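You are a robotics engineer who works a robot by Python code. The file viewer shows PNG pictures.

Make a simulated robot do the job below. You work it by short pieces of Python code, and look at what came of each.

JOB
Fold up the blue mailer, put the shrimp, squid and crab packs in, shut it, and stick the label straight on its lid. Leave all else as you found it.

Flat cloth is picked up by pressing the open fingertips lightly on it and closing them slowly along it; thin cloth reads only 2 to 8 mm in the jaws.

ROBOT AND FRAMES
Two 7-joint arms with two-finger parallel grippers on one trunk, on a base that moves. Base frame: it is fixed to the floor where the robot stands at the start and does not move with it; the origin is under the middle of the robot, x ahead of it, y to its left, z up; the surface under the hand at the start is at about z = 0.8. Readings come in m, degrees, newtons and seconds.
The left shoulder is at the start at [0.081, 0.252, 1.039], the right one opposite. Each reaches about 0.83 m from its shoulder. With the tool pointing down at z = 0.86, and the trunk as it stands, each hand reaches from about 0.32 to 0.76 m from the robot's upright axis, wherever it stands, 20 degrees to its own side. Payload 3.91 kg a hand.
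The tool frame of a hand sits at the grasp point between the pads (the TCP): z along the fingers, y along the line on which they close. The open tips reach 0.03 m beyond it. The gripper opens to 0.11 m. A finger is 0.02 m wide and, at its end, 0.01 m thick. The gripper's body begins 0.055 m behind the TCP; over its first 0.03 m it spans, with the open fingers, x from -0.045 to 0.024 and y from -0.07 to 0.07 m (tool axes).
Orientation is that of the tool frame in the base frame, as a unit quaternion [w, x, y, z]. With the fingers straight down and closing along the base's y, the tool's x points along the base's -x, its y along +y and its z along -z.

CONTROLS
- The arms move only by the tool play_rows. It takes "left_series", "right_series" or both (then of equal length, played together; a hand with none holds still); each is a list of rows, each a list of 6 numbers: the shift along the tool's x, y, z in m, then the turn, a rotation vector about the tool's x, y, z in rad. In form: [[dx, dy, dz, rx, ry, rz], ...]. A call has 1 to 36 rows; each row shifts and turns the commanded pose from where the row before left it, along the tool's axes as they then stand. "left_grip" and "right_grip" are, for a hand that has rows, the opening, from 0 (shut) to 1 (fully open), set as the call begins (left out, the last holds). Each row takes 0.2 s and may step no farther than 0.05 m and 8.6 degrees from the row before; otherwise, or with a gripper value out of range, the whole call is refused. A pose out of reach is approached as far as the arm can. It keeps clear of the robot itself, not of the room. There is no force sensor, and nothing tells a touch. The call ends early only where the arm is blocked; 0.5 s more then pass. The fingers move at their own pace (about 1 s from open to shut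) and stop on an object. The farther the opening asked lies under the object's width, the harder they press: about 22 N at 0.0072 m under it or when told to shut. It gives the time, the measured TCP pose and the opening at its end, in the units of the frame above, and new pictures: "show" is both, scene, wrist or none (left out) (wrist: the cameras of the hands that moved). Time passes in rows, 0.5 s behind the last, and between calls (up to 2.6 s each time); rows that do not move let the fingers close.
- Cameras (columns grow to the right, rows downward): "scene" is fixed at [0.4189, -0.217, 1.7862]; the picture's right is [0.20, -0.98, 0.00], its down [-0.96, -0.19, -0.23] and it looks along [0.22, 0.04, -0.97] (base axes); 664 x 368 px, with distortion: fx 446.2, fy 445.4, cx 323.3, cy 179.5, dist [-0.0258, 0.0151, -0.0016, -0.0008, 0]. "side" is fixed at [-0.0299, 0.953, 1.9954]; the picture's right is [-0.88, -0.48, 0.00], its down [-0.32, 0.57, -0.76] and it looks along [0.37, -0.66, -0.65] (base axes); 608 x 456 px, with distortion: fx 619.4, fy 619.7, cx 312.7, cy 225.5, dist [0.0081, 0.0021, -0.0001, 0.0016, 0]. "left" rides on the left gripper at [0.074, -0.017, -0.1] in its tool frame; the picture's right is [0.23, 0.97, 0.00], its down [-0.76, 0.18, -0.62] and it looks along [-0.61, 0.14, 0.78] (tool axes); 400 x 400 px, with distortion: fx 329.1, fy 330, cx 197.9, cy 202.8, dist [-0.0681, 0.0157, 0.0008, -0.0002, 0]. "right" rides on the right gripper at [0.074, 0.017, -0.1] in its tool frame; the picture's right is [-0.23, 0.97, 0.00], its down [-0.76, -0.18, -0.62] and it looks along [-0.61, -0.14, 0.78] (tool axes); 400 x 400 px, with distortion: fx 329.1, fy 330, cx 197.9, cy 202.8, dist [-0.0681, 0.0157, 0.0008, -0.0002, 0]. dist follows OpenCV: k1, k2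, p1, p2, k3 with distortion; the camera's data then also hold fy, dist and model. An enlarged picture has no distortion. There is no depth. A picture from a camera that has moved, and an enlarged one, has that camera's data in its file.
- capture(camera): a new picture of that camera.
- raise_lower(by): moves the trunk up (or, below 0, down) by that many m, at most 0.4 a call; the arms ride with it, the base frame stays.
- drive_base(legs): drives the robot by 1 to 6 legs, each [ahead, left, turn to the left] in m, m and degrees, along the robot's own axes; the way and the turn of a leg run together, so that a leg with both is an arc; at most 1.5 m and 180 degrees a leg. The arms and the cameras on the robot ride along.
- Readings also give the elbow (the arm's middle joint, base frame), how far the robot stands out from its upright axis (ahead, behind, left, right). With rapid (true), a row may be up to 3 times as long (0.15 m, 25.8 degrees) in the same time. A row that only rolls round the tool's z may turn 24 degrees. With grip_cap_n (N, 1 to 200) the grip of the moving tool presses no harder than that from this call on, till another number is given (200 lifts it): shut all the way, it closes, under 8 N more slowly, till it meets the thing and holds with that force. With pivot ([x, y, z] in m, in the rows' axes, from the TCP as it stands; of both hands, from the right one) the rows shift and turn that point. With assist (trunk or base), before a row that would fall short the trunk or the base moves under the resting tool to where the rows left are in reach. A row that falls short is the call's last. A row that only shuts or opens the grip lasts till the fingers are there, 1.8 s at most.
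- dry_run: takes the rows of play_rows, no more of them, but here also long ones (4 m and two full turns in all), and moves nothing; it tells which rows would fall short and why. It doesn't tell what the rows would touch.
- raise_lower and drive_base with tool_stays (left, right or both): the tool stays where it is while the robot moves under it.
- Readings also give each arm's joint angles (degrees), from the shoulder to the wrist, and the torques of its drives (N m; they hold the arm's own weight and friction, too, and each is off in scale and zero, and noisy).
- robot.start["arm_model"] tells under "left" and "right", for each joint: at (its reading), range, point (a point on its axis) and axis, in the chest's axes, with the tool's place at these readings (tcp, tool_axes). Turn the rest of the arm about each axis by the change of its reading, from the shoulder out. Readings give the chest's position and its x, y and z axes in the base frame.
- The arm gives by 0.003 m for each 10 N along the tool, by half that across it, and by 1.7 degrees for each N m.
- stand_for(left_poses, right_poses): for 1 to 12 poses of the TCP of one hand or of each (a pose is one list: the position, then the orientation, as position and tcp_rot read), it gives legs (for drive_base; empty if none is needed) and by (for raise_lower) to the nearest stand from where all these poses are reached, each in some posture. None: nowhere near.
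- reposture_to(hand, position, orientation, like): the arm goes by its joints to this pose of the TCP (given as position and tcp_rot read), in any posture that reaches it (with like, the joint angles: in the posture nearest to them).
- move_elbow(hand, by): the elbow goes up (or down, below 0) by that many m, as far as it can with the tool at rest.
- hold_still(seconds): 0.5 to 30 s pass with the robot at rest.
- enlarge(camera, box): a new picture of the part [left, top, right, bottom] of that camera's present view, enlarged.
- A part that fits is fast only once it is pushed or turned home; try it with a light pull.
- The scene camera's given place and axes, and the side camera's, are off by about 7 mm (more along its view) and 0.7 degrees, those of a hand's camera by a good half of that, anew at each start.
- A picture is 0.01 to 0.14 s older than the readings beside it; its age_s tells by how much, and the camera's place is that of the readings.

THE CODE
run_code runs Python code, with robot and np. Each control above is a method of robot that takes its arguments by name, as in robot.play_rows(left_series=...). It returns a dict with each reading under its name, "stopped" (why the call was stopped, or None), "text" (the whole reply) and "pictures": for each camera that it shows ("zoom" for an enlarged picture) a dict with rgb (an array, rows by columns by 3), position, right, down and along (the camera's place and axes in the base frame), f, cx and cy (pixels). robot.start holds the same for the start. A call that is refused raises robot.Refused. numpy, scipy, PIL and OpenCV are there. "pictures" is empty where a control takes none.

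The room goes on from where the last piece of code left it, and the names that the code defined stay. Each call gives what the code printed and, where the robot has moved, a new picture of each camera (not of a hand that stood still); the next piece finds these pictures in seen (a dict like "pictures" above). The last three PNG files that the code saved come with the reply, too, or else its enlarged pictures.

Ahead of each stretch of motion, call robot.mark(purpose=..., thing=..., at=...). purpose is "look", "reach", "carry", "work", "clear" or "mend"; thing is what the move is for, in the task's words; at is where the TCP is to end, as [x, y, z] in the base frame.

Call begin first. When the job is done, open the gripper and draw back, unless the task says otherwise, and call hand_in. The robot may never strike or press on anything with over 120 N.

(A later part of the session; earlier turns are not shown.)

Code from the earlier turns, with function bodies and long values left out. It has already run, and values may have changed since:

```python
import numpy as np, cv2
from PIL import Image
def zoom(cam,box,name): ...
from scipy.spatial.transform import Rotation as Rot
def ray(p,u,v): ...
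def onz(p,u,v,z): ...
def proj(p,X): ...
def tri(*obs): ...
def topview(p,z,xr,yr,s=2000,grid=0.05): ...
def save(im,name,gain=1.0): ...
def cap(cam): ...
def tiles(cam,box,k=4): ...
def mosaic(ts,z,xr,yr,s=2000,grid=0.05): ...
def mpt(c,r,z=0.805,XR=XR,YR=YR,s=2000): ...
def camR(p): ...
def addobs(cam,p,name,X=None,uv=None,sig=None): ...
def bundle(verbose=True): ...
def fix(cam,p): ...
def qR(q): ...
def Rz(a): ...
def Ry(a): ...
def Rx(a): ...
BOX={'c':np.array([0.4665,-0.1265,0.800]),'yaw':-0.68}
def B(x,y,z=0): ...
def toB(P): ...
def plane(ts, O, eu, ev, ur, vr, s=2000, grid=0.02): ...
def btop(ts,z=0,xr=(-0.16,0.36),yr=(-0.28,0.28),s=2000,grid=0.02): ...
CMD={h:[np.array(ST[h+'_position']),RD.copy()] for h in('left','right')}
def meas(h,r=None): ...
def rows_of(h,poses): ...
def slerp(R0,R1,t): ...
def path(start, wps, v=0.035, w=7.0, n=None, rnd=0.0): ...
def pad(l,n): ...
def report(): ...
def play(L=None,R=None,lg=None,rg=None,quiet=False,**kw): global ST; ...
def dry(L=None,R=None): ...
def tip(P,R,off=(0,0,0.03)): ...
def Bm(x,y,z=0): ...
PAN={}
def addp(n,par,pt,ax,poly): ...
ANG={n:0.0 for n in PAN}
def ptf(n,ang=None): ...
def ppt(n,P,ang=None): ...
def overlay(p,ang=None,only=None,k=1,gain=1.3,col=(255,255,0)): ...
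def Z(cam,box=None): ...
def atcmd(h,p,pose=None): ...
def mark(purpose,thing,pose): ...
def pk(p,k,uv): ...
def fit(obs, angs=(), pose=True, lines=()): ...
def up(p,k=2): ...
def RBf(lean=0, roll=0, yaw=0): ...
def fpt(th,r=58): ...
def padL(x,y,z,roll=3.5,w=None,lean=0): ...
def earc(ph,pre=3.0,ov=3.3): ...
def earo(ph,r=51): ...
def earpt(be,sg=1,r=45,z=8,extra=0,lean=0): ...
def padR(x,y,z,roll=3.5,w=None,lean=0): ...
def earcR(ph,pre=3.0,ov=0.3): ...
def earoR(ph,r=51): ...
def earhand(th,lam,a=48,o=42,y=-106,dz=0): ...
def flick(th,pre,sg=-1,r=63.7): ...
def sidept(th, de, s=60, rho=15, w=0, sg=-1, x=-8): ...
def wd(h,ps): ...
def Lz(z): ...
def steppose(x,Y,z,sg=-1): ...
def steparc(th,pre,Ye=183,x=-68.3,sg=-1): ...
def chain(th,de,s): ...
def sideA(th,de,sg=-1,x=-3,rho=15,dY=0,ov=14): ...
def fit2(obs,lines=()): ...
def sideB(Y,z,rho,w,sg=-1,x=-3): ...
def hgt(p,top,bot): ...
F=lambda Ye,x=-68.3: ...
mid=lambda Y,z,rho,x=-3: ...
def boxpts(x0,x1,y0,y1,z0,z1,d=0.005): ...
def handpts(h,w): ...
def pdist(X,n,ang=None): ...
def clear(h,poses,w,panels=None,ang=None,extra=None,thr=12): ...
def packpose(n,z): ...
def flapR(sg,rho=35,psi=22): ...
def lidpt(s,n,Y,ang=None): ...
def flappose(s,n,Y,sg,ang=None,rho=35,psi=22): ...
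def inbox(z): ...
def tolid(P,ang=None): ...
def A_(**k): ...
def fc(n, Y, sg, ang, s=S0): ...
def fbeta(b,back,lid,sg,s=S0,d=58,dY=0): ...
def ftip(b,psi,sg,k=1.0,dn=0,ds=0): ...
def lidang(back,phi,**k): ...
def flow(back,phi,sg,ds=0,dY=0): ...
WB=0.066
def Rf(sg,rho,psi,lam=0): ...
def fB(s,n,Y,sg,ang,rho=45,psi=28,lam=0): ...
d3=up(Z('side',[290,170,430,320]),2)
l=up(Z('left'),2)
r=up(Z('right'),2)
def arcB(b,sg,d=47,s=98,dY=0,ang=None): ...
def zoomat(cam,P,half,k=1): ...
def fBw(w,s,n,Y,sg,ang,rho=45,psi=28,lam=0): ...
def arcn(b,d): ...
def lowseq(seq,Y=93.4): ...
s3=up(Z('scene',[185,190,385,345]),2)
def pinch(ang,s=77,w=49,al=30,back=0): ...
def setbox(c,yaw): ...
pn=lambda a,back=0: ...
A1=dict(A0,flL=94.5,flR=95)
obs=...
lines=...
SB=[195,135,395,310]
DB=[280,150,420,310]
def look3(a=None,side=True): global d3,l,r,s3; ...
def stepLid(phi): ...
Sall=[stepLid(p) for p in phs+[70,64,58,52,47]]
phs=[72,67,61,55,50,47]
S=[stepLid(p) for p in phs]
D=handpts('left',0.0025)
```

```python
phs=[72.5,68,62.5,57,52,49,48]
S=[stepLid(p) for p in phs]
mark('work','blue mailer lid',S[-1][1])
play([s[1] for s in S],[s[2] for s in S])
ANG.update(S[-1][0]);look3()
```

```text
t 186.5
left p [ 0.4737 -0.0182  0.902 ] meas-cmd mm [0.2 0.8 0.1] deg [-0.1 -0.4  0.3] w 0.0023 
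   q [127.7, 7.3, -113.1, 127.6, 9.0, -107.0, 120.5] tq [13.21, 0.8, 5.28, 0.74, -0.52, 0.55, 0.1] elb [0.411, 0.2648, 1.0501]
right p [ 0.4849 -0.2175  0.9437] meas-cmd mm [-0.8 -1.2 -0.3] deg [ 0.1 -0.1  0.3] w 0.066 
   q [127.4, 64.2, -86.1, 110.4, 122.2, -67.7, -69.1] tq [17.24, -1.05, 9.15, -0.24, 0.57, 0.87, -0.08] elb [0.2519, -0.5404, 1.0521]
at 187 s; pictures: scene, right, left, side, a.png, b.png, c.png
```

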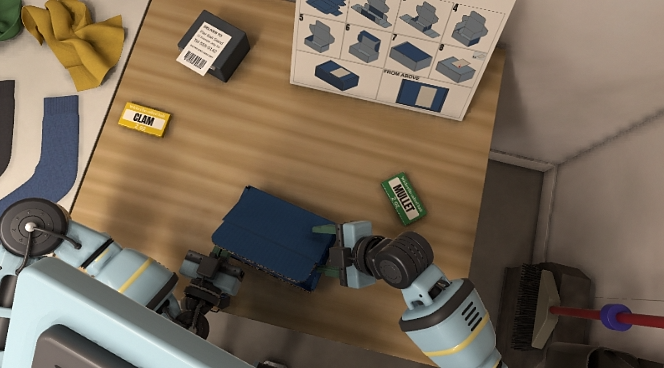

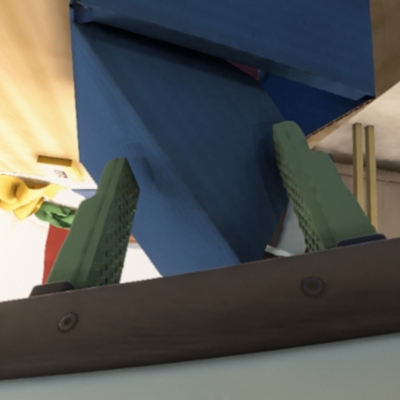

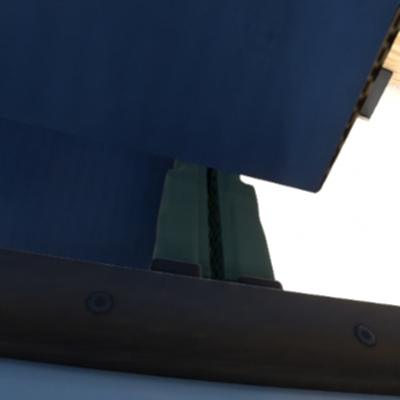

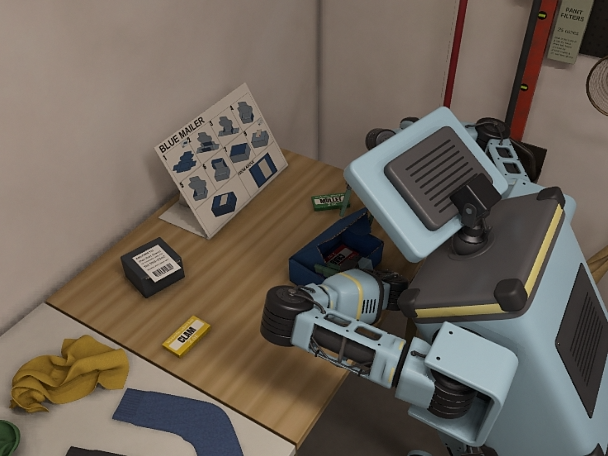

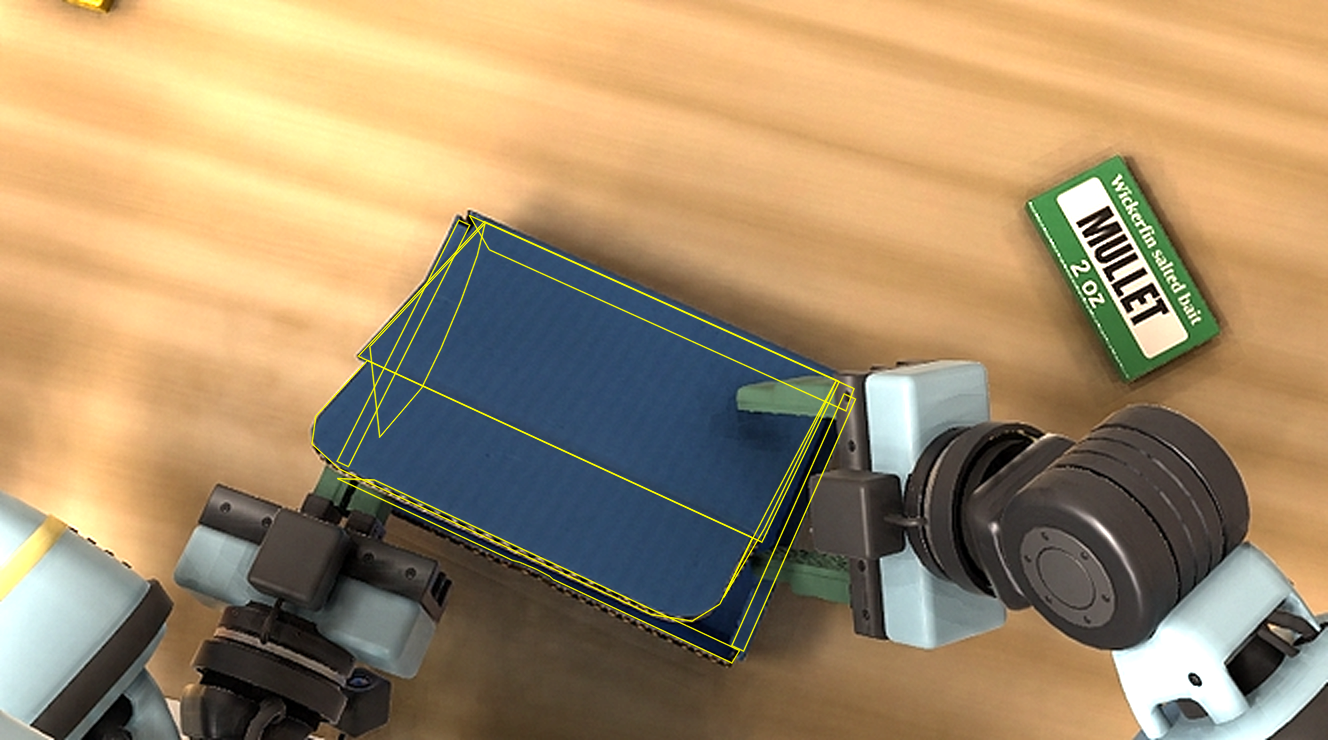

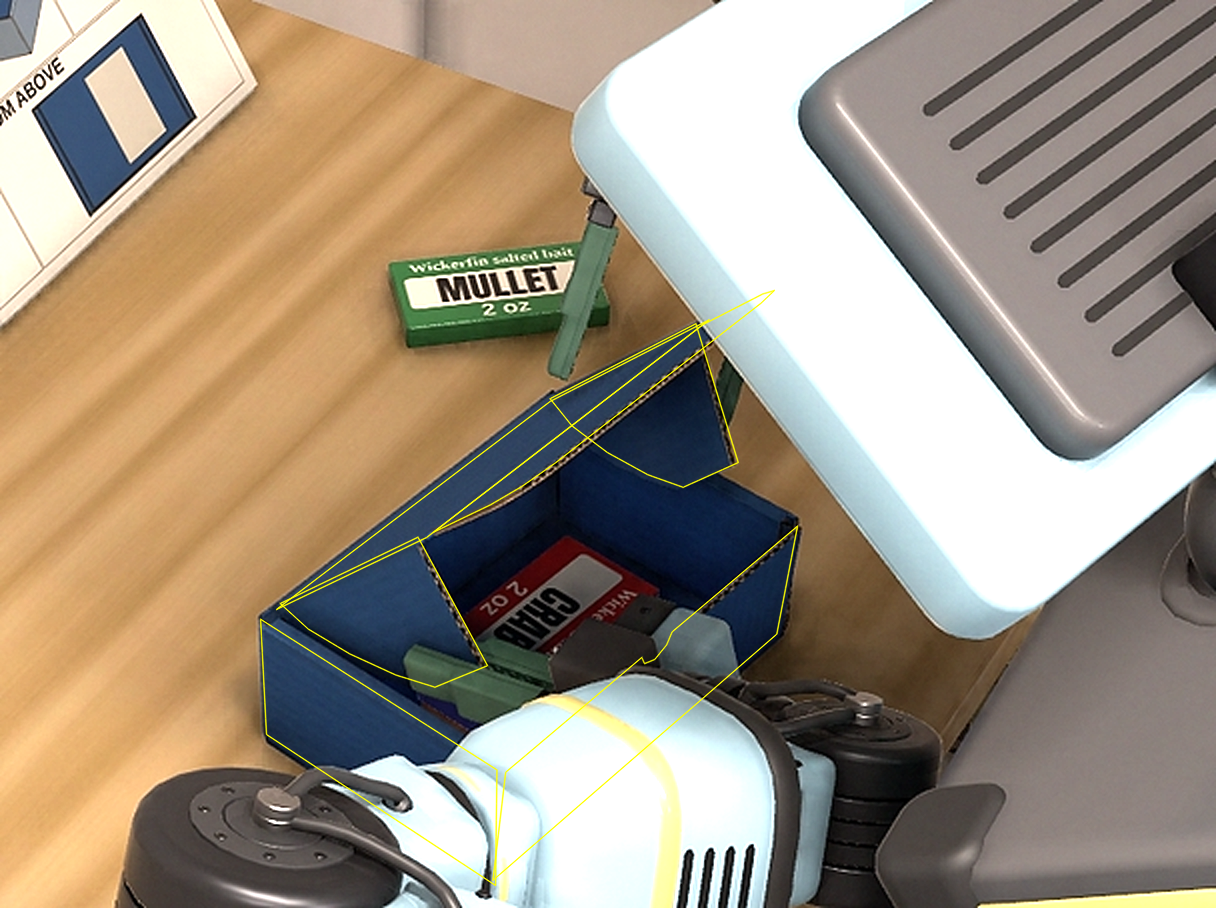

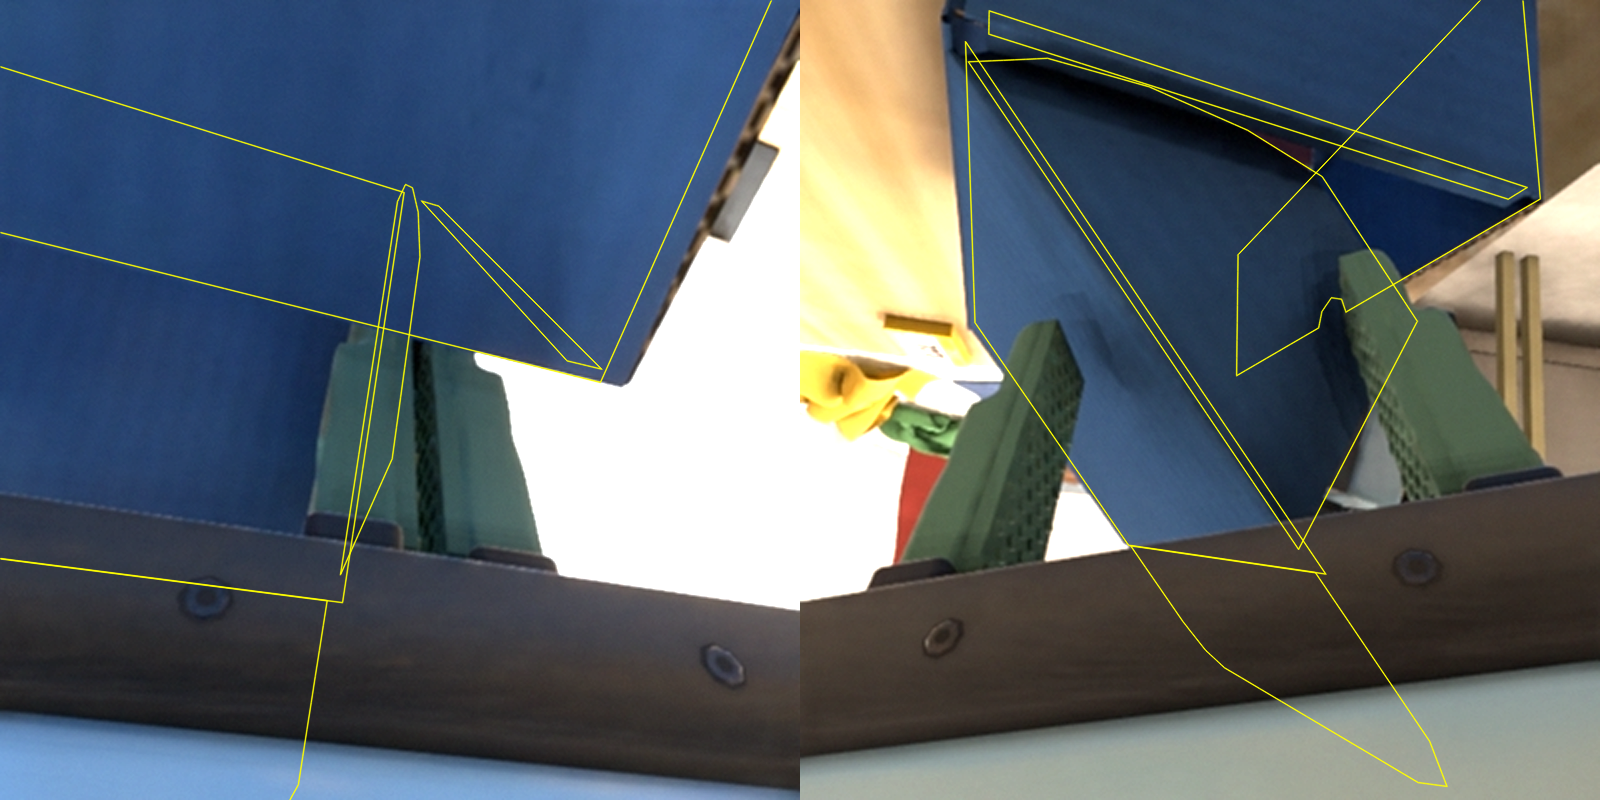

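```python
print(PAN['flR'])
P=PAN['flR']
import pprint
poly=[v for v in (P.values() if isinstance(P,dict) else P) if isinstance(v,(list,np.ndarray)) and np.ndim(v)==2][0]
for phi in [48,46,44,42]:
    a=lidang(88,phi)
    print(phi,[np.round(toB(ppt('flR',(x,y,-1.35),a))*1000,1).tolist() for x,y in np.array(poly)[:,:2]])
print([np.round(toB(ppt('rollR',(x,y,z)))*1000,1).tolist() for z in (0,-2.7) for x,y in np.array([v for v in (PAN['rollR'].values() if isinstance(P,dict) else PAN['rollR']) if isinstance(v,(list,np.ndarray)) and np.ndim(v)==2][0])[:,:2]])
p=Z('right',[60,0,380,130]);save(up(p,2),'a.png',2.2)
p=Z('side',[305,200,390,260]);save(up(p,2),'b.png',2.4)
```

```text
('lid', array([  0. , -97.3,  -1.3]), array([-1.,  0.,  0.]), array([[ 147.5,  -97.3,    0. ],
       [ 152. , -114. ,    0. ],
       [ 166. , -133. ,    0. ],
       [ 185. , -151. ,    0. ],
       [ 204. , -163.5,    0. ],
       [ 249. , -163.5,    0. ],
       [ 272. ,  -97.3,    0. ]]))
48 [[69.5, -97.3, 76.3], [54.1, -95.9, 68.5], [30.7, -94.2, 66.3], [4.6, -92.7, 68.4], [-17.3, -91.6, 74.2], [-47.4, -91.6, 107.6], [-13.8, -97.3, 168.9]]
46 [[69.4, -97.3, 76.3], [54.3, -95.9, 67.9], [31.0, -94.2, 64.9], [4.9, -92.7, 66.1], [-17.3, -91.6, 71.1], [-48.5, -91.6, 103.5], [-17.1, -97.3, 165.8]]
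44 [[69.3, -97.3, 76.2], [54.5, -95.9, 67.3], [31.3, -94.2, 63.4], [5.2, -92.7, 63.7], [-17.1, -91.6, 68.0], [-49.5, -91.6, 99.2], [-20.2, -97.3, 162.7]]
42 [[69.2, -97.3, 76.1], [54.8, -95.9, 66.7], [31.7, -94.2, 62.0], [5.6, -92.7, 61.4], [-16.9, -91.6, 64.9], [-50.3, -91.6, 95.0], [-23.3, -97.3, 159.4]]
[[-66.0, -108.3, 73.4], [66.0, -108.3, 73.4], [66.0, -102.1, 73.4], [-66.0, -102.1, 73.4], [-66.0, -108.3, 76.1], [66.0, -108.3, 76.1], [66.0, -102.1, 76.1], [-66.0, -102.1, 76.1]]
Traceback (most recent call last):
  File "code152", line 10, in <module>
    p=Z('right',[60,0,380,130]);save(up(p,2),'a.png',2.2)
                                ~~~~^^^^^^^^^^^^^^^^^^^^^
  File "code4", line 42, in save
    Image.fromarray(np.clip(im.astype(float)*gain,0,255).astype(np.uint8)).save(name)
                            ^^^^^^^^^
AttributeError: 'dict' object has no attribute 'astype'
at 187 s; pictures: 570_zoom.png
```

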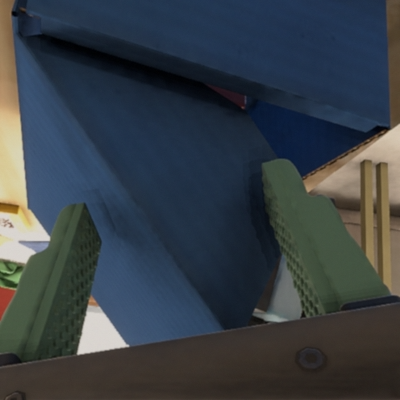

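```python
WV=0.085
def tuckfr(a):
    x0=PAN['tuck'][1][0]
    O,U,W=ppt('tuck',np.array([[x0,0,-2.7],[x0+1000,0,-2.7],[x0,0,-1002.7]]),a)
    return O,U-O,W-O   # hinge point on outer face, along, outward normal
def onTuck(a,d,Y,lean,gap=0,w=None,roll=0):
    w=w or WV
    O,u,nv=tuckfr(a);R=RBf(lean,roll,90);ey=Rz(BOX['yaw'])[:,1]
    C=O+u*d/1000+ey*Y/1000+nv*(0.005*abs(R[:,1]@nv)+gap/1000)
    return tip(C,R,(0,w/2+0.005,0.03))
print(PAN['tuck'])
A2=dict(ANG);A2['flR']=89
for g in [100,104,107,110]:
    for phi in [48,33,30,28,26,20,10,0]:
        a=lidang(88,phi,tuck=g)
        print(g,phi,np.round(toB(ppt('tuck',(348.5,0,-2.7),a))[[0,2]]*1000,1),end=' | ')
    print()
print('front inner top',np.round(toB(ppt('front',(-143.5,0,0)))*1000,1))
for lean in [-12,-14,-16,-18,-20]:
    a=dict(A2,tuck=107);P,R=onTuck(a,43,-25,lean)
    print(lean,np.round(tolid(P+R@np.array([0,-WV/2,0.03]),a),1),np.round(tolid(P+R@np.array([0,WV/2,0.03]),a),1))
```

```text
('lid', array([279.5,   0. ,  -1.3]), array([ 0., -1.,  0.]), array([[279.5, -93. ,   0. ],
       [326. , -93. ,   0. ],
       [342. , -86. ,   0. ],
       [348.5, -70. ,   0. ],
       [348.5,  70. ,   0. ],
       [342. ,  86. ,   0. ],
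       [326. ,  93. ,   0. ],
       [279.5,  93. ,   0. ]]))
100 48 [-62.4 120.9] | 100 33 [-70.   84.6] | 100 30 [-70.4  77.2] | 100 28 [-70.4  72.2] | 100 26 [-70.3  67.3] | 100 20 [-68.8  52.5] | 100 10 [-62.9  28.4] | 100 0 [-53.    5.8] | 
104 48 [-58.6 118. ] | 104 33 [-65.5  82.8] | 104 30 [-65.8  75.6] | 104 28 [-65.8  70.8] | 104 26 [-65.6  66. ] | 104 20 [-64.   51.7] | 104 10 [-58.1  28.5] | 104 0 [-48.2   6.7] | 
107 48 [-55.6 116. ] | 107 33 [-62.1  81.6] | 107 30 [-62.3  74.6] | 107 28 [-62.3  70. ] | 107 26 [-62.1  65.3] | 107 20 [-60.4  51.4] | 107 10 [-54.5  28.8] | 107 0 [-44.7   7.6] | 
110 48 [-52.5 114.2] | 110 33 [-58.6  80.7] | 110 30 [-58.8  73.8] | 110 28 [-58.7  69.3] | 110 26 [-58.5  64.7] | 110 20 [-56.8  51.2] | 110 10 [-50.9  29.2] | 110 0 [-41.3   8.6] | 
front inner top [-73.3   0.   73.1]
-12 [ 55.7  -9.9 -25. ] [124.4  40.  -25. ]
-14 [ 53.9  -7.3 -25. ] [124.4  40.2 -25. ]
-16 [ 52.3  -4.7 -25. ] [124.3  40.3 -25. ]
-18 [ 50.7  -2.  -25. ] [124.3  40.5 -25. ]
-20 [ 49.2   0.8 -25. ] [124.2  40.7 -25. ]
at 187 s; pictures: none, as the robot has not moved
```

```python
ANG['flR']=92
dT=46;YT=-25
st=tuple(CMD['right'])
nearB=lambda P,R,w:(P+R@np.array([0,w/2+0.005,0.03]))
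print(np.round(toB(nearB(*st,WB))*1000,1))
c0=onTuck(ANG,dT,YT,-12,gap=6)
w1=tip(Bm(-36,-124,128),slerp(st[1],c0[1],0.08),(0,WV/2+0.005,0.03))
w2=tip(Bm(-44,-120,212),slerp(st[1],c0[1],0.55),(0,WV/2+0.005,0.03))
w3=tip(Bm(-40,-70,226),slerp(st[1],c0[1],0.9),(0,WV/2+0.005,0.03))
P1=path(st,[w1,w2,w3,c0],v=0.035,w=7.5,rnd=0.015)
clear('right',P1,WV,panels=['front','rollR','tuck','lid','flR'],ang=ANG,thr=15)
gs=[6,18,32,47,62,76,89,99,105,107]
P2=[onTuck(A_(tuck=g),dT,YT,-12-7.5*g/107) for g in gs]
clear('right',P2,WV,panels=['front','tuck','lid'],ang=[A_(tuck=g) for g in gs],thr=15)
clear('left',[tuple(CMD['left'])]*len(gs),0.0025,panels=['tuck'],ang=[A_(tuck=g) for g in gs],thr=15)
a=A_(tuck=107);P,R=P2[-1];print(np.round(tolid(P+R@np.array([0,-WV/2,0.03]),a),1))
# rigid swing with the lid
def swing(pose,a0,a1):
    def fr(a):
        O,U,V,W=ppt('lid',np.array([[144.3,0,-1.35],[1144.3,0,-1.35],[144.3,1000,-1.35],[144.3,0,998.65]]),a);return O,np.c_[U-O,V-O,W-O]
    O0,F0=fr(a0);O1,F1=fr(a1);Q=F1@F0.T
    return (O1+Q@(pose[0]-O0),Q@pose[1])
P3=[swing(P2[-1],a,lidang(88,f,tuck=107)) for f in [46,41,35,29,25,23]]
clear('right',P3,WV,panels=['front','tuck','lid'],ang=[lidang(88,f,tuck=107) for f in [46,41,35,29,25,23]],thr=15)
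print(len(P1));dry(None,P1+P2+P3)
```

```text
[ -24.1 -100.   109.1]
0 [7.0, -95.0, 130.0] ['f+/flR 10']
1 [5.0, -104.0, 152.0] []
2 [4.0, -105.0, 173.0] []
3 [3.0, -107.0, 195.0] []
4 [3.0, -102.0, 210.0] ['f+/tuck 13']
5 [4.0, -86.0, 214.0] ['f+/tuck 8']
6 [6.0, -70.0, 216.0] ['f+/tuck 13']
7 [5.0, -41.0, 210.0] ['f+/tuck 9']
8 [5.0, -25.0, 206.0] ['f+/tuck 6']
0 [-4.0, -25.0, 198.0] ['f+/tuck -0']
1 [-11.0, -25.0, 189.0] ['f+/tuck -0']
2 [-17.0, -25.0, 177.0] ['f+/tuck -0']
3 [-19.0, -25.0, 165.0] ['f+/tuck 0']
4 [-19.0, -25.0, 154.0] ['f+/tuck -0', 'f-/lid 7']
5 [-16.0, -25.0, 143.0] ['f+/tuck 0', 'f-/lid 1']
6 [-12.0, -25.0, 134.0] ['f+/tuck -0', 'f-/lid -1']
7 [-8.0, -25.0, 127.0] ['f+/tuck 0', 'f-/lid -1']
8 [-4.0, -25.0, 124.0] ['f+/tuck 0', 'f+/lid 11', 'f-/lid -1']
9 [-3.0, -25.0, 122.0] ['f+/tuck 0', 'f+/lid 9', 'f-/lid -1']
0 [-13.0, 91.0, 93.0] []
1 [-13.0, 91.0, 93.0] []
2 [-13.0, 91.0, 93.0] []
3 [-13.0, 91.0, 93.0] []
4 [-13.0, 91.0, 93.0] ['body/tuck 0']
5 [-13.0, 91.0, 93.0] ['body/tuck 4']
6 [-13.0, 91.0, 93.0] ['f-/tuck 9', 'body/tuck 15']
7 [-13.0, 91.0, 93.0] ['f+/tuck 11', 'f-/tuck 3']
8 [-13.0, 91.0, 93.0] ['f+/tuck 9', 'f-/tuck 1']
9 [-13.0, 91.0, 93.0] ['f+/tuck 8', 'f-/tuck -0']
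[ 48.7   2.9 -25. ]
0 [-5.0, -25.0, 120.0] ['f+/tuck 0', 'f+/lid 9', 'f-/lid -1']
1 [-8.0, -25.0, 113.0] ['f+/tuck -0', 'f+/lid 9', 'f-/lid -1']
2 [-12.0, -25.0, 104.0] ['f+/tuck 0', 'f+/lid 9', 'f-/lid -1']
3 [-15.0, -25.0, 95.0] ['f+/tuck -0', 'f+/lid 9', 'f-/lid -1']
4 [-16.0, -25.0, 89.0] ['f+/front 13', 'f+/tuck -0', 'f+/lid 9', 'f-/lid -1']
5 [-17.0, -25.0, 86.0] ['f+/front 9', 'f+/tuck 0', 'f+/lid 9', 'f-/lid -1']
9
every row is in reach
at 187 s; pictures: scene, side
```

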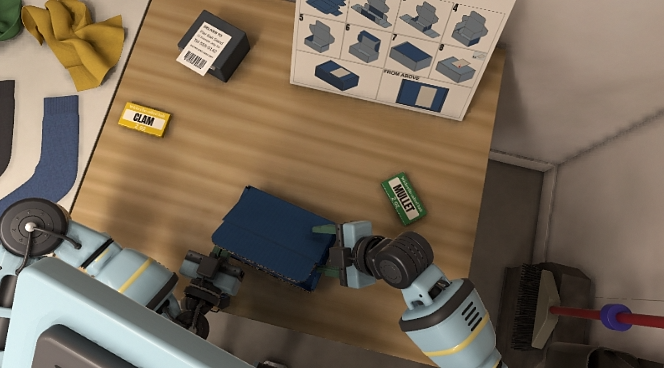

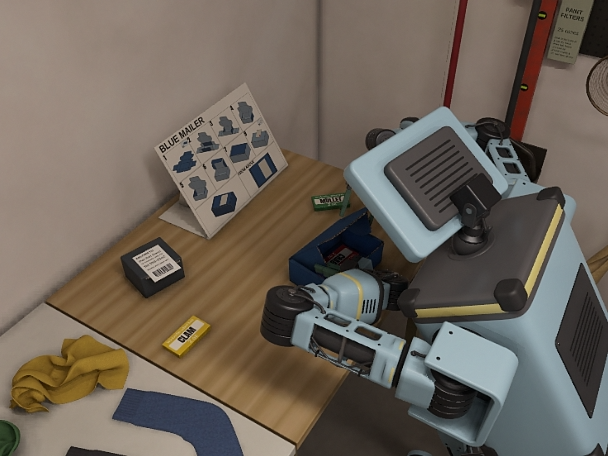

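```python
import cv2
P,R=CMD['left']
def drawpts(p,segs,gain):
    im=np.clip(p['rgb'].astype(float)*gain,0,255).astype(np.uint8).copy()
    for pts,col in segs:
        uv=[proj(p,X) for X in pts]
        for a,b in zip(uv[:-1],uv[1:]): cv2.line(im,tuple(int(round(v)) for v in a[:2]),tuple(int(round(v)) for v in b[:2]),col,1,cv2.LINE_AA)
    return im
T=lambda *v:P+R@np.array(v)/1000
top=[T(-45,-25,-55),T(-45,25,-55),T(-45,25,-100),T(-45,-25,-100),T(-45,-25,-55)]
rail=[T(-12,-60,-55),T(-12,60,-55)]
tipc=[T(-10,-11,30),T(10,-11,30),T(10,11,30),T(-10,11,30),T(-10,-11,30)]
tk=[ppt('tuck',(x,y,-1.35),A_(tuck=62)) for x,y in PAN['tuck'][3][:,:2]]
pa=up(Z('scene',[170,230,260,300]),2);pb=up(Z('side',[320,235,390,295]),2)
Image.fromarray(drawpts(pa,[(top,(255,255,0)),(rail,(255,0,0)),(tk,(0,255,255))],1.9)).save('a.png')
Image.fromarray(drawpts(pb,[(top,(255,255,0)),(rail,(255,0,0)),(tk,(0,255,255)),(tipc,(255,0,255))],2.6)).save('b.png')
```

```text
Traceback (most recent call last):
  File "code155", line 16, in <module>
    Image.fromarray(drawpts(pa,[(top,(255,255,0)),(rail,(255,0,0)),(tk,(0,255,255))],1.9)).save('a.png')
                    ~~~~~~~^^^^^^^^^^^^^^^^^^^^^^^^^^^^^^^^^^^^^^^^^^^^^^^^^^^^^^^^^^^^^^
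  File "code155", line 8, in drawpts
    for a,b in zip(uv[:-1],uv[1:]): cv2.line(im,tuple(int(round(v)) for v in a[:2]),tuple(int(round(v)) for v in b[:2]),col,1,cv2.LINE_AA)
                                                ~~~~~^^^^^^^^^^^^^^^^^^^^^^^^^^^^^^
  File "code155", line 8, in <genexpr>
    for a,b in zip(uv[:-1],uv[1:]): cv2.line(im,tuple(int(round(v)) for v in a[:2]),tuple(int(round(v)) for v in b[:2]),col,1,cv2.LINE_AA)
                                                          ~~~~~^^^
TypeError: type numpy.ndarray doesn't define __round__ method
at 187 s; pictures: 573_zoom.png, 574_zoom.png
```

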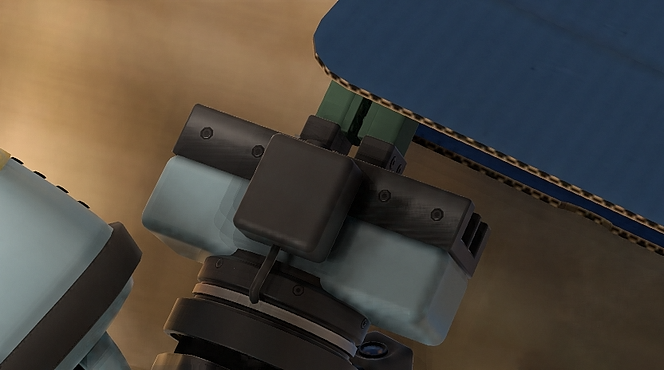

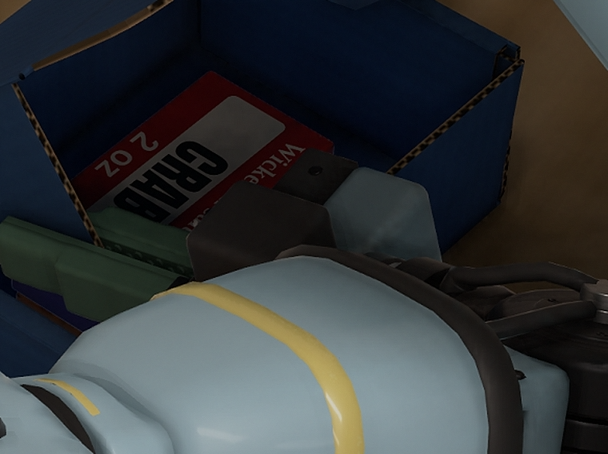

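```python
def drawpts(p,segs,gain):
    im=np.clip(p['rgb'].astype(float)*gain,0,255).astype(np.uint8).copy()
    for pts,col in segs:
        uv=[np.array(proj(p,X)).ravel() for X in pts]
        for a,b in zip(uv[:-1],uv[1:]): cv2.line(im,(int(round(a[0])),int(round(a[1]))),(int(round(b[0])),int(round(b[1]))),col,1,cv2.LINE_AA)
    return im
tk0=[ppt('tuck',(x,y,-1.35)) for x,y in PAN['tuck'][3][:,:2]]
Image.fromarray(drawpts(pa,[(top,(255,255,0)),(rail,(255,0,0)),(tk,(0,255,255)),(tk0,(0,255,0))],1.9)).save('a.png')
Image.fromarray(drawpts(pb,[(top,(255,255,0)),(rail,(255,0,0)),(tk,(0,255,255)),(tipc,(255,0,255))],2.6)).save('b.png')
```

```text
at 187 s; pictures: a.png, b.png
```

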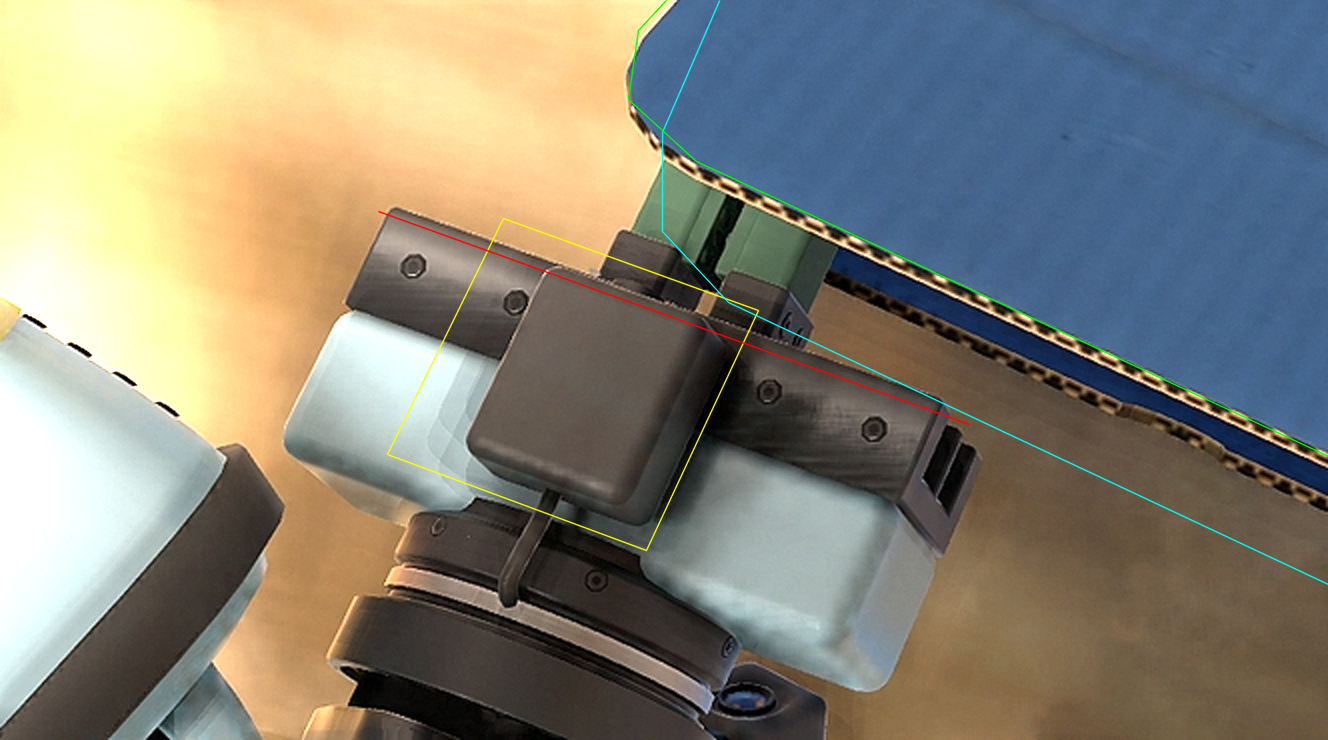

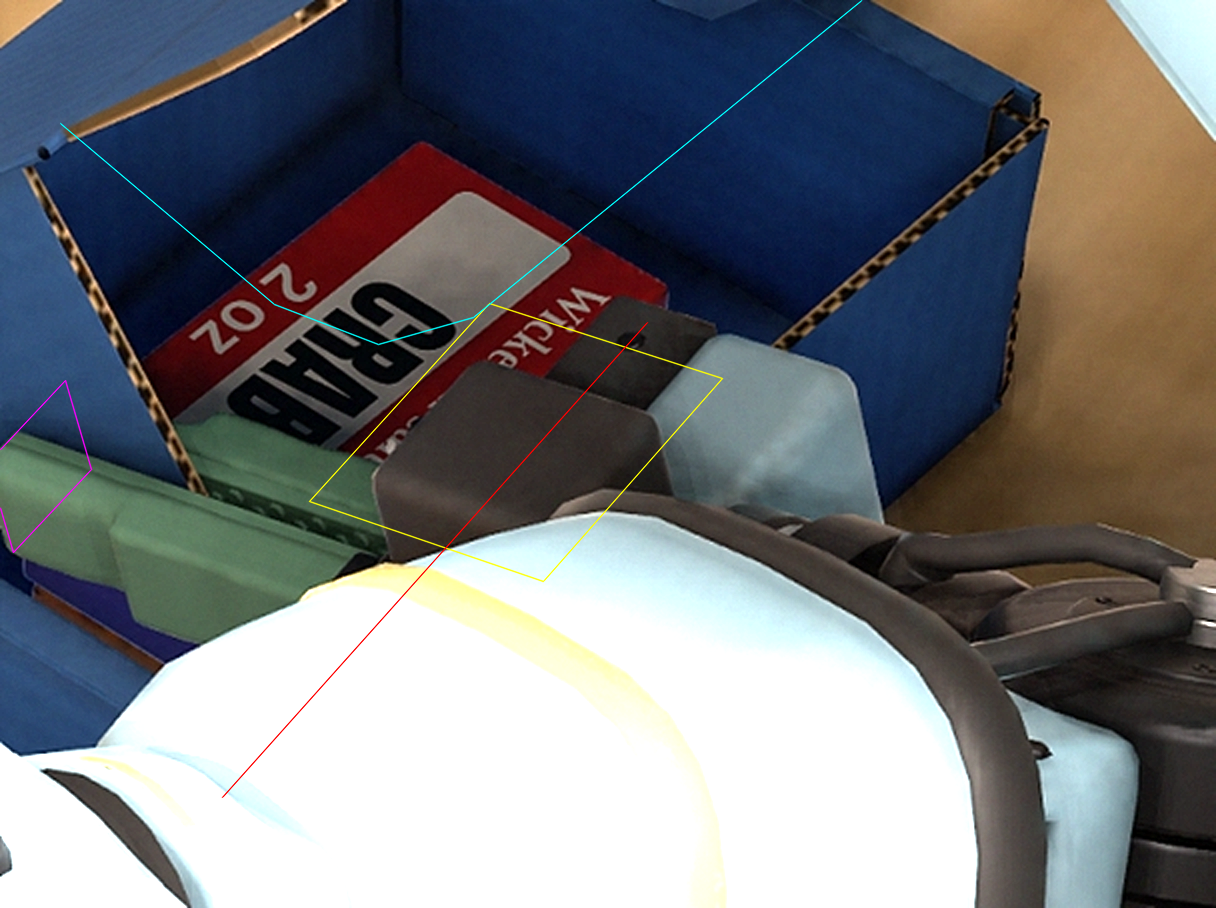

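```python
from scipy.optimize import brentq
def farn(a,lean,d=None):
    P,R=onTuck(a,d or dT,YT,lean);return tolid(P+R@np.array([0,-WV/2,0.03]),a)
def leanfor(a,gap,d=None): return brentq(lambda l:farn(a,l,d)[1]+1.35+gap,-60,40)
for g in [32,47,62,76,89,99,104,107]:
    a=A_(tuck=g);print(g,round(leanfor(a,0),1),round(leanfor(a,5),1),np.round(farn(a,leanfor(a,0)),1))
```

```text
32 -33.0 -29.5 [ 88.8  -1.4 -25. ]
47 -26.8 -23.2 [ 85.3  -1.4 -25. ]
62 -21.6 -17.9 [ 80.   -1.4 -25. ]
76 -18.1 -14.3 [ 73.1  -1.4 -25. ]
89 -16.3 -12.5 [ 65.   -1.4 -25. ]
99 -15.9 -12.1 [ 57.7  -1.4 -25. ]
104 -16.1 -12.3 [ 53.6  -1.4 -25. ]
107 -16.4 -12.6 [ 51.1  -1.4 -25. ]
at 187 s; pictures: none, as the robot has not moved
```

```python
c0=onTuck(ANG,dT,YT,-9,gap=6)
w1=tip(Bm(-36,-124,128),slerp(st[1],c0[1],0.08),(0,WV/2+0.005,0.03))
w2=tip(Bm(-44,-122,216),slerp(st[1],c0[1],0.55),(0,WV/2+0.005,0.03))
w3=tip(Bm(-40,-70,228),slerp(st[1],c0[1],0.9),(0,WV/2+0.005,0.03))
P1=path(st,[w1,w2,w3,c0],v=0.035,w=7.5,rnd=0.012)
clear('right',P1,WV,panels=['front','rollR','tuck','lid','flR'],ang=ANG,thr=8)
gs=[4,16,30,45,60,74,86,96,102,104]
ln=[-9,-9,-9.3,-9.7,-10.2,-11,-12,-13.5,-15.2,-16.1]
P2=[onTuck(A_(tuck=g),dT,YT,l_) for g,l_ in zip(gs,ln)]
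dry(None,P1+P2)
mark('reach','blue mailer tuck',P1[-1])
play(R=P1,rg=WV/0.11)
look3()
```

```text
0 [7.0, -95.0, 130.0] []
1 [5.0, -104.0, 153.0] []
2 [4.0, -106.0, 176.0] []
3 [3.0, -108.0, 199.0] []
4 [3.0, -104.0, 216.0] []
5 [5.0, -87.0, 218.0] []
6 [7.0, -70.0, 221.0] []
7 [6.0, -41.0, 213.0] []
8 [5.0, -25.0, 208.0] ['f+/tuck 6']
every row is in reach
t 188.8
left p [ 0.4733 -0.0183  0.9018] meas-cmd mm [-0.2  0.7 -0.1] deg [-0.1 -0.4  0.3] w 0.0023 
   q [127.7, 7.3, -113.2, 127.6, 9.0, -107.1, 120.6] tq [12.97, 0.61, 5.22, 0.78, -0.47, 0.3, 0.01] elb [0.411, 0.2648, 1.0501]
right p [ 0.5011 -0.1424  1.0401] meas-cmd mm [ 1.1 -0.7 -0.6] deg [ 0.1 -0.1  0.1] w 0.0852 
   q [149.7, 30.4, -95.1, 89.2, 121.2, -101.0, -16.6] tq [20.17, -1.03, 7.9, -2.16, 0.13, -0.11, -0.1] elb [0.3517, -0.3949, 1.1699]
at 189 s; pictures: scene, right, side, a.png, b.png, c.png
```

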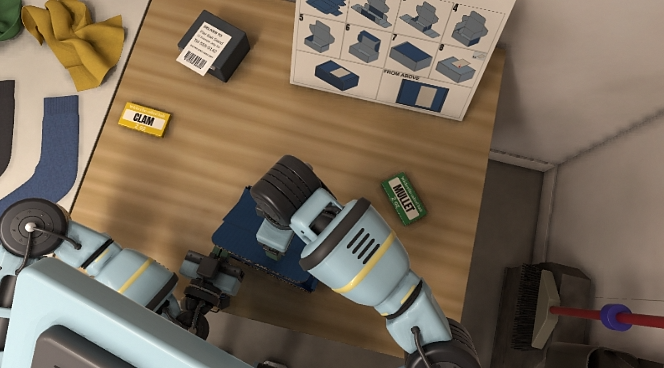

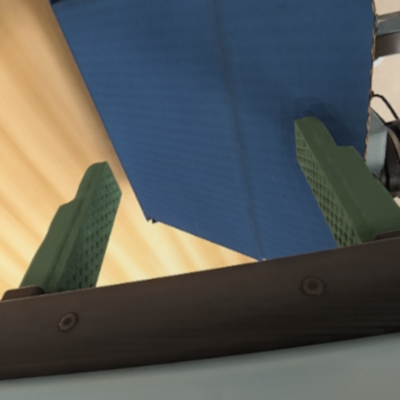

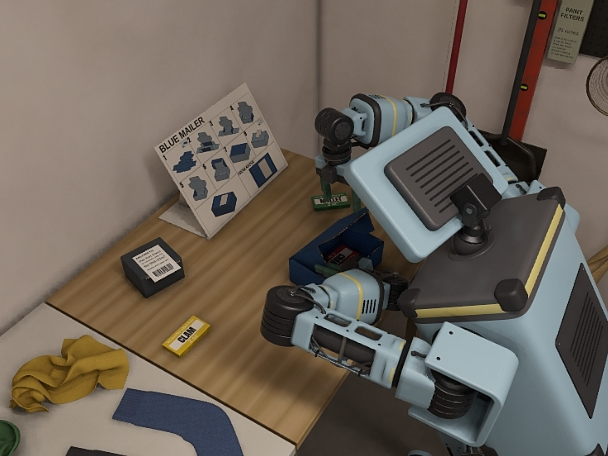

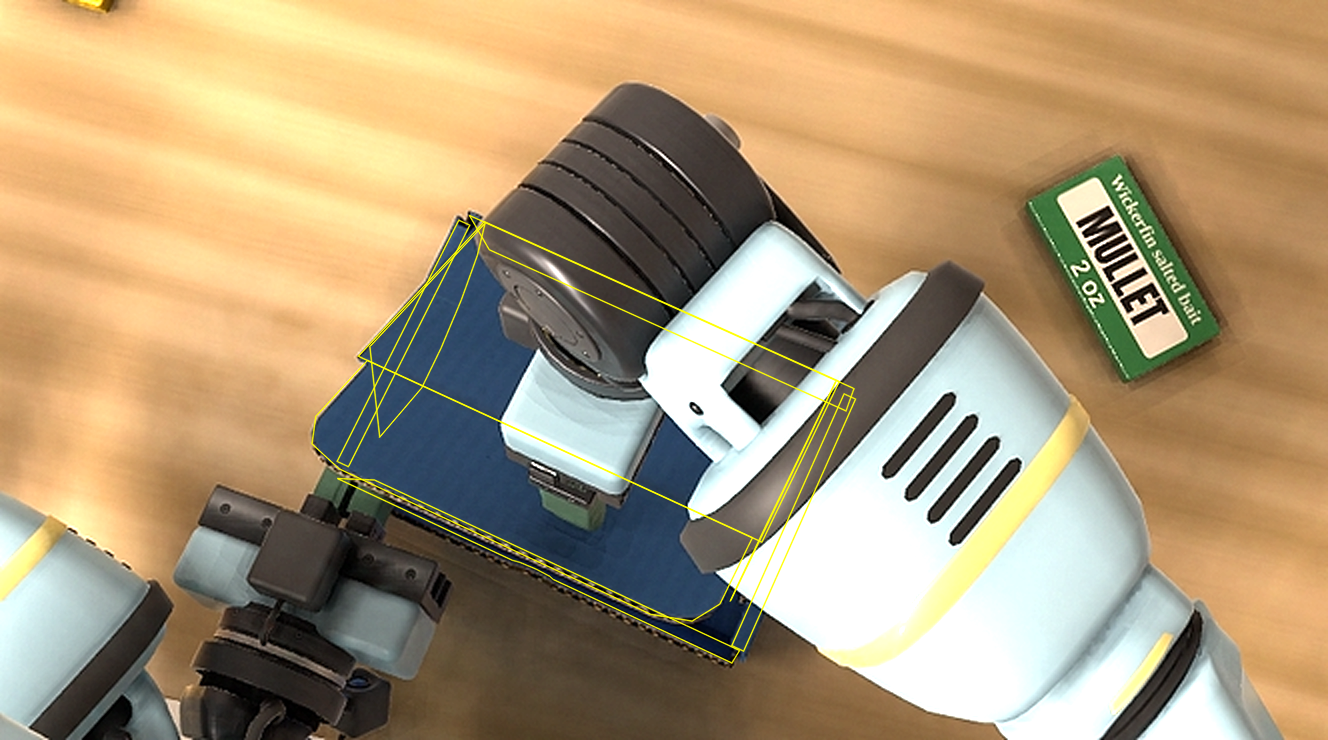

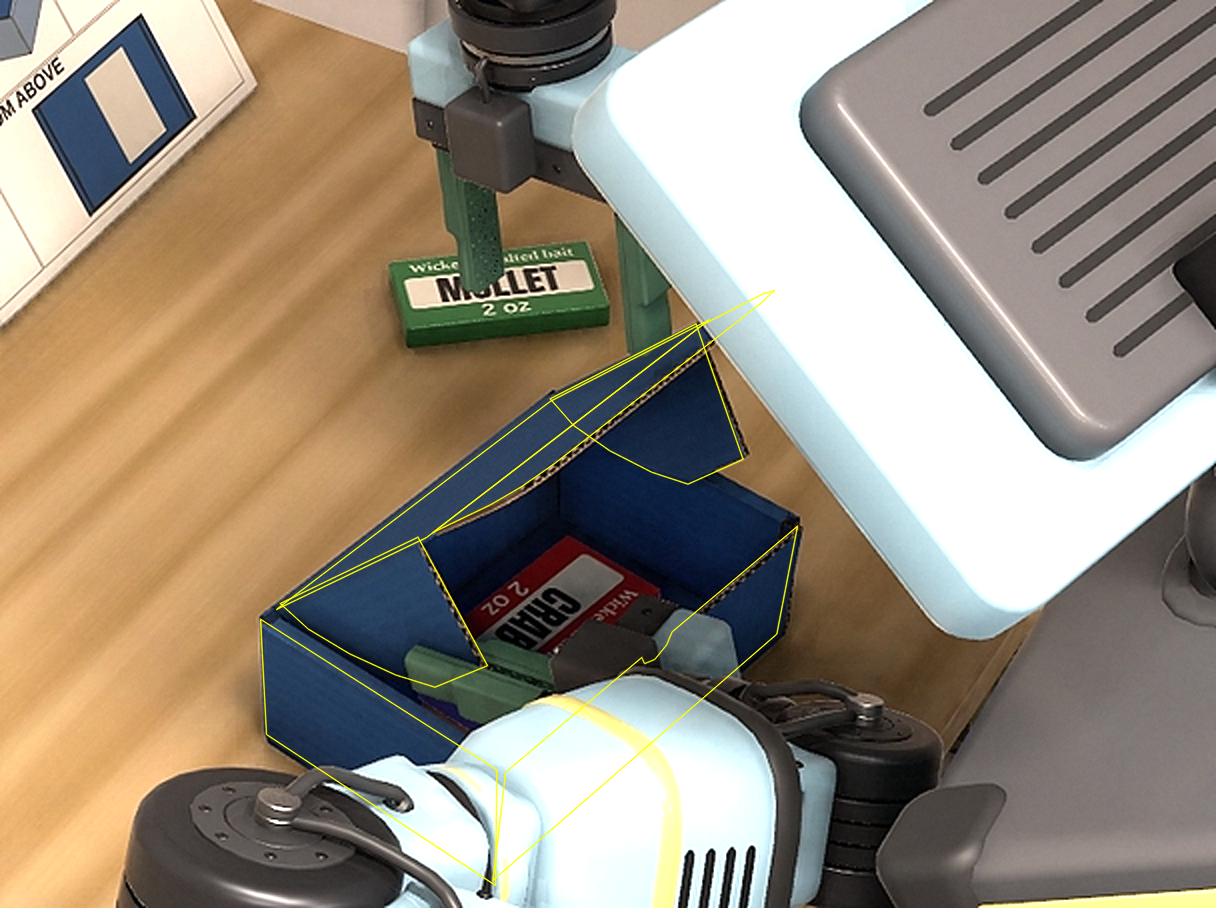

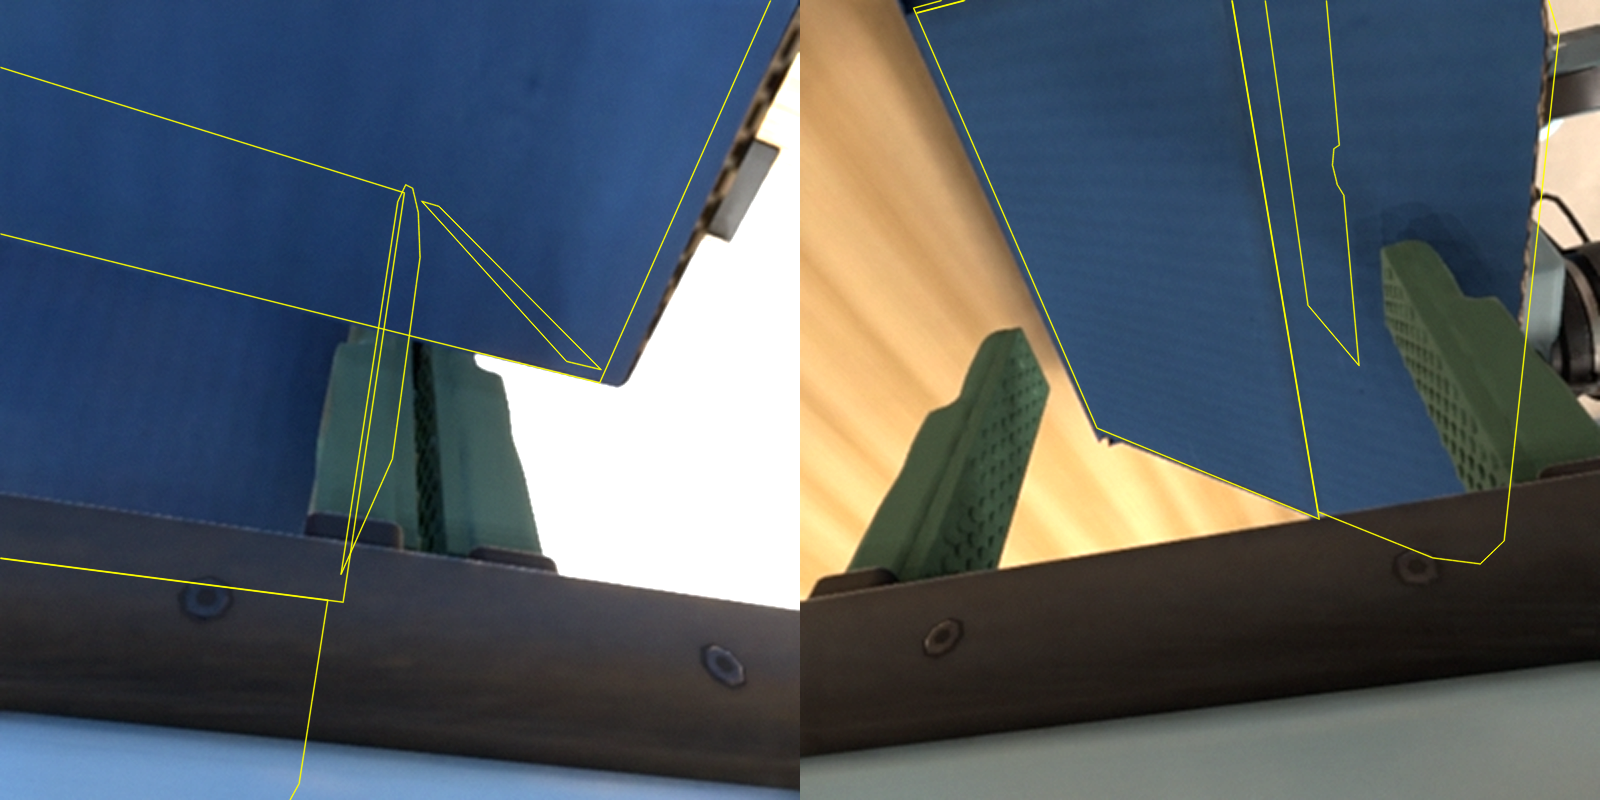

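```python
YT=30
gs=[5,17,31,45,60,74,86,96,102,104]
ln=[-10,-10.5,-11,-12,-13,-13.8,-14.3,-15,-15.8,-16.1]
P2=[onTuck(ANG,dT,0,-9.3,gap=5),onTuck(ANG,dT,24,-9.6,gap=2)]+[onTuck(A_(tuck=g),dT,YT,l_) for g,l_ in zip(gs,ln)]
a=A_(tuck=104)
P3=[swing(P2[-1],a,lidang(88,f,tuck=104)) for f in [46,41,35,29,25,23]]
dry(None,P2+P3)
# hand against hand
from scipy.spatial import cKDTree
Lp=np.vstack([CMD['left'][0]+X@CMD['left'][1].T for X in handpts('left',0.0025).values()]);kd=cKDTree(Lp)
print([int(1000*kd.query(np.vstack([P+X@R.T for X in handpts('right',WV).values()]))[0].min()) for P,R in P2])
print(robot.start['arm_model']['right'] if False else [j['range'] for j in robot.start['arm_model']['right']['joints']] if 'joints' in robot.start['arm_model']['right'] else robot.start['arm_model']['right'])
```

```text
every row is in reach
[83, 73, 65, 56, 45, 37, 31, 25, 23, 26, 29, 30]
{'at': [108.7, 58.8, -47.71, 138.0, 107.56, -115.17, 80.27], 'range': [[-66.0, 170.0], [-23.0, 147.0], [-147.0, 147.0], [2.0, 144.0], [-164.0, 164.0], [-115.0, 115.0], [-172.0, 172.0]], 'point': [[0.02, -0.182, 0.0], [0.02, -0.252, 0.0], [0.069, -0.3374, 0.0166], [0.1948, -0.5252, 0.0805], [0.2026, -0.4461, 0.1457], [0.1801, -0.2597, 0.2374], [0.2105, -0.2598, 0.1915]], 'axis': [[0.0, -1.0, 0.0], [0.3206, 0.0, -0.9472], [0.4907, -0.8553, 0.1661], [-0.7823, -0.3486, 0.5162], [-0.108, 0.8921, 0.4388], [0.8209, -0.169, 0.5455], [0.5535, 0.0, -0.8329]], 'slides': [False, False, False, False, False, False, False], 'tcp': [0.2852, -0.2598, 0.0791], 'tool_axes': [[-0.8329, 0.0001, -0.5535], [0.0001, 1.0, 0.0], [0.5535, 0.0, -0.8329]]}
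at 189 s; pictures: scene, side
```

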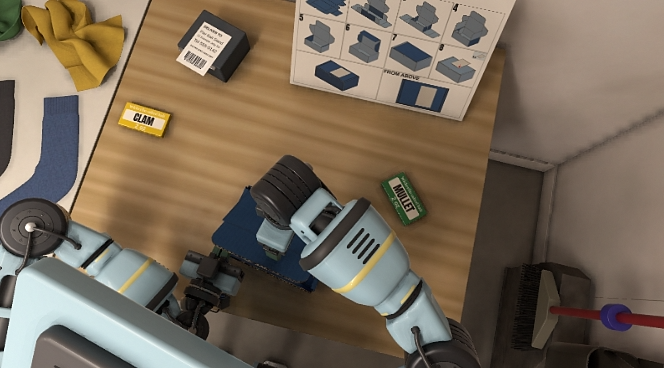

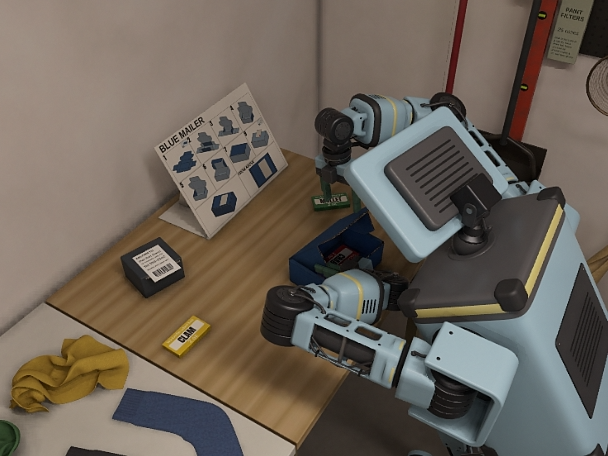

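```python
mark('work','blue mailer tuck',P2[-1])
play(R=P2)
ANG['tuck']=104
look3()
```

```text
t 191.5
left p [ 0.4751 -0.0188  0.9003] meas-cmd mm [ 1.6  0.2 -1.6] deg [ 0.  -0.3  0.1] w 0.0023 
   q [127.4, 7.2, -113.4, 127.4, 8.8, -106.7, 120.6] tq [15.94, 1.87, 6.08, 1.05, -1.16, -0.46, 0.19] elb [0.4131, 0.2673, 1.0534]
right p [ 0.5043 -0.0868  0.9582] meas-cmd mm [-2.2  0.   0. ] deg [0.4 0.5 0.1] w 0.0855 
   q [140.0, 23.1, -97.1, 85.4, 121.3, -95.1, -15.3] tq [20.29, 1.63, 6.22, -1.15, -0.55, -0.06, -0.09] elb [0.3837, -0.3539, 1.129]
at 192 s; pictures: scene, right, side, a.png, b.png, c.png
```

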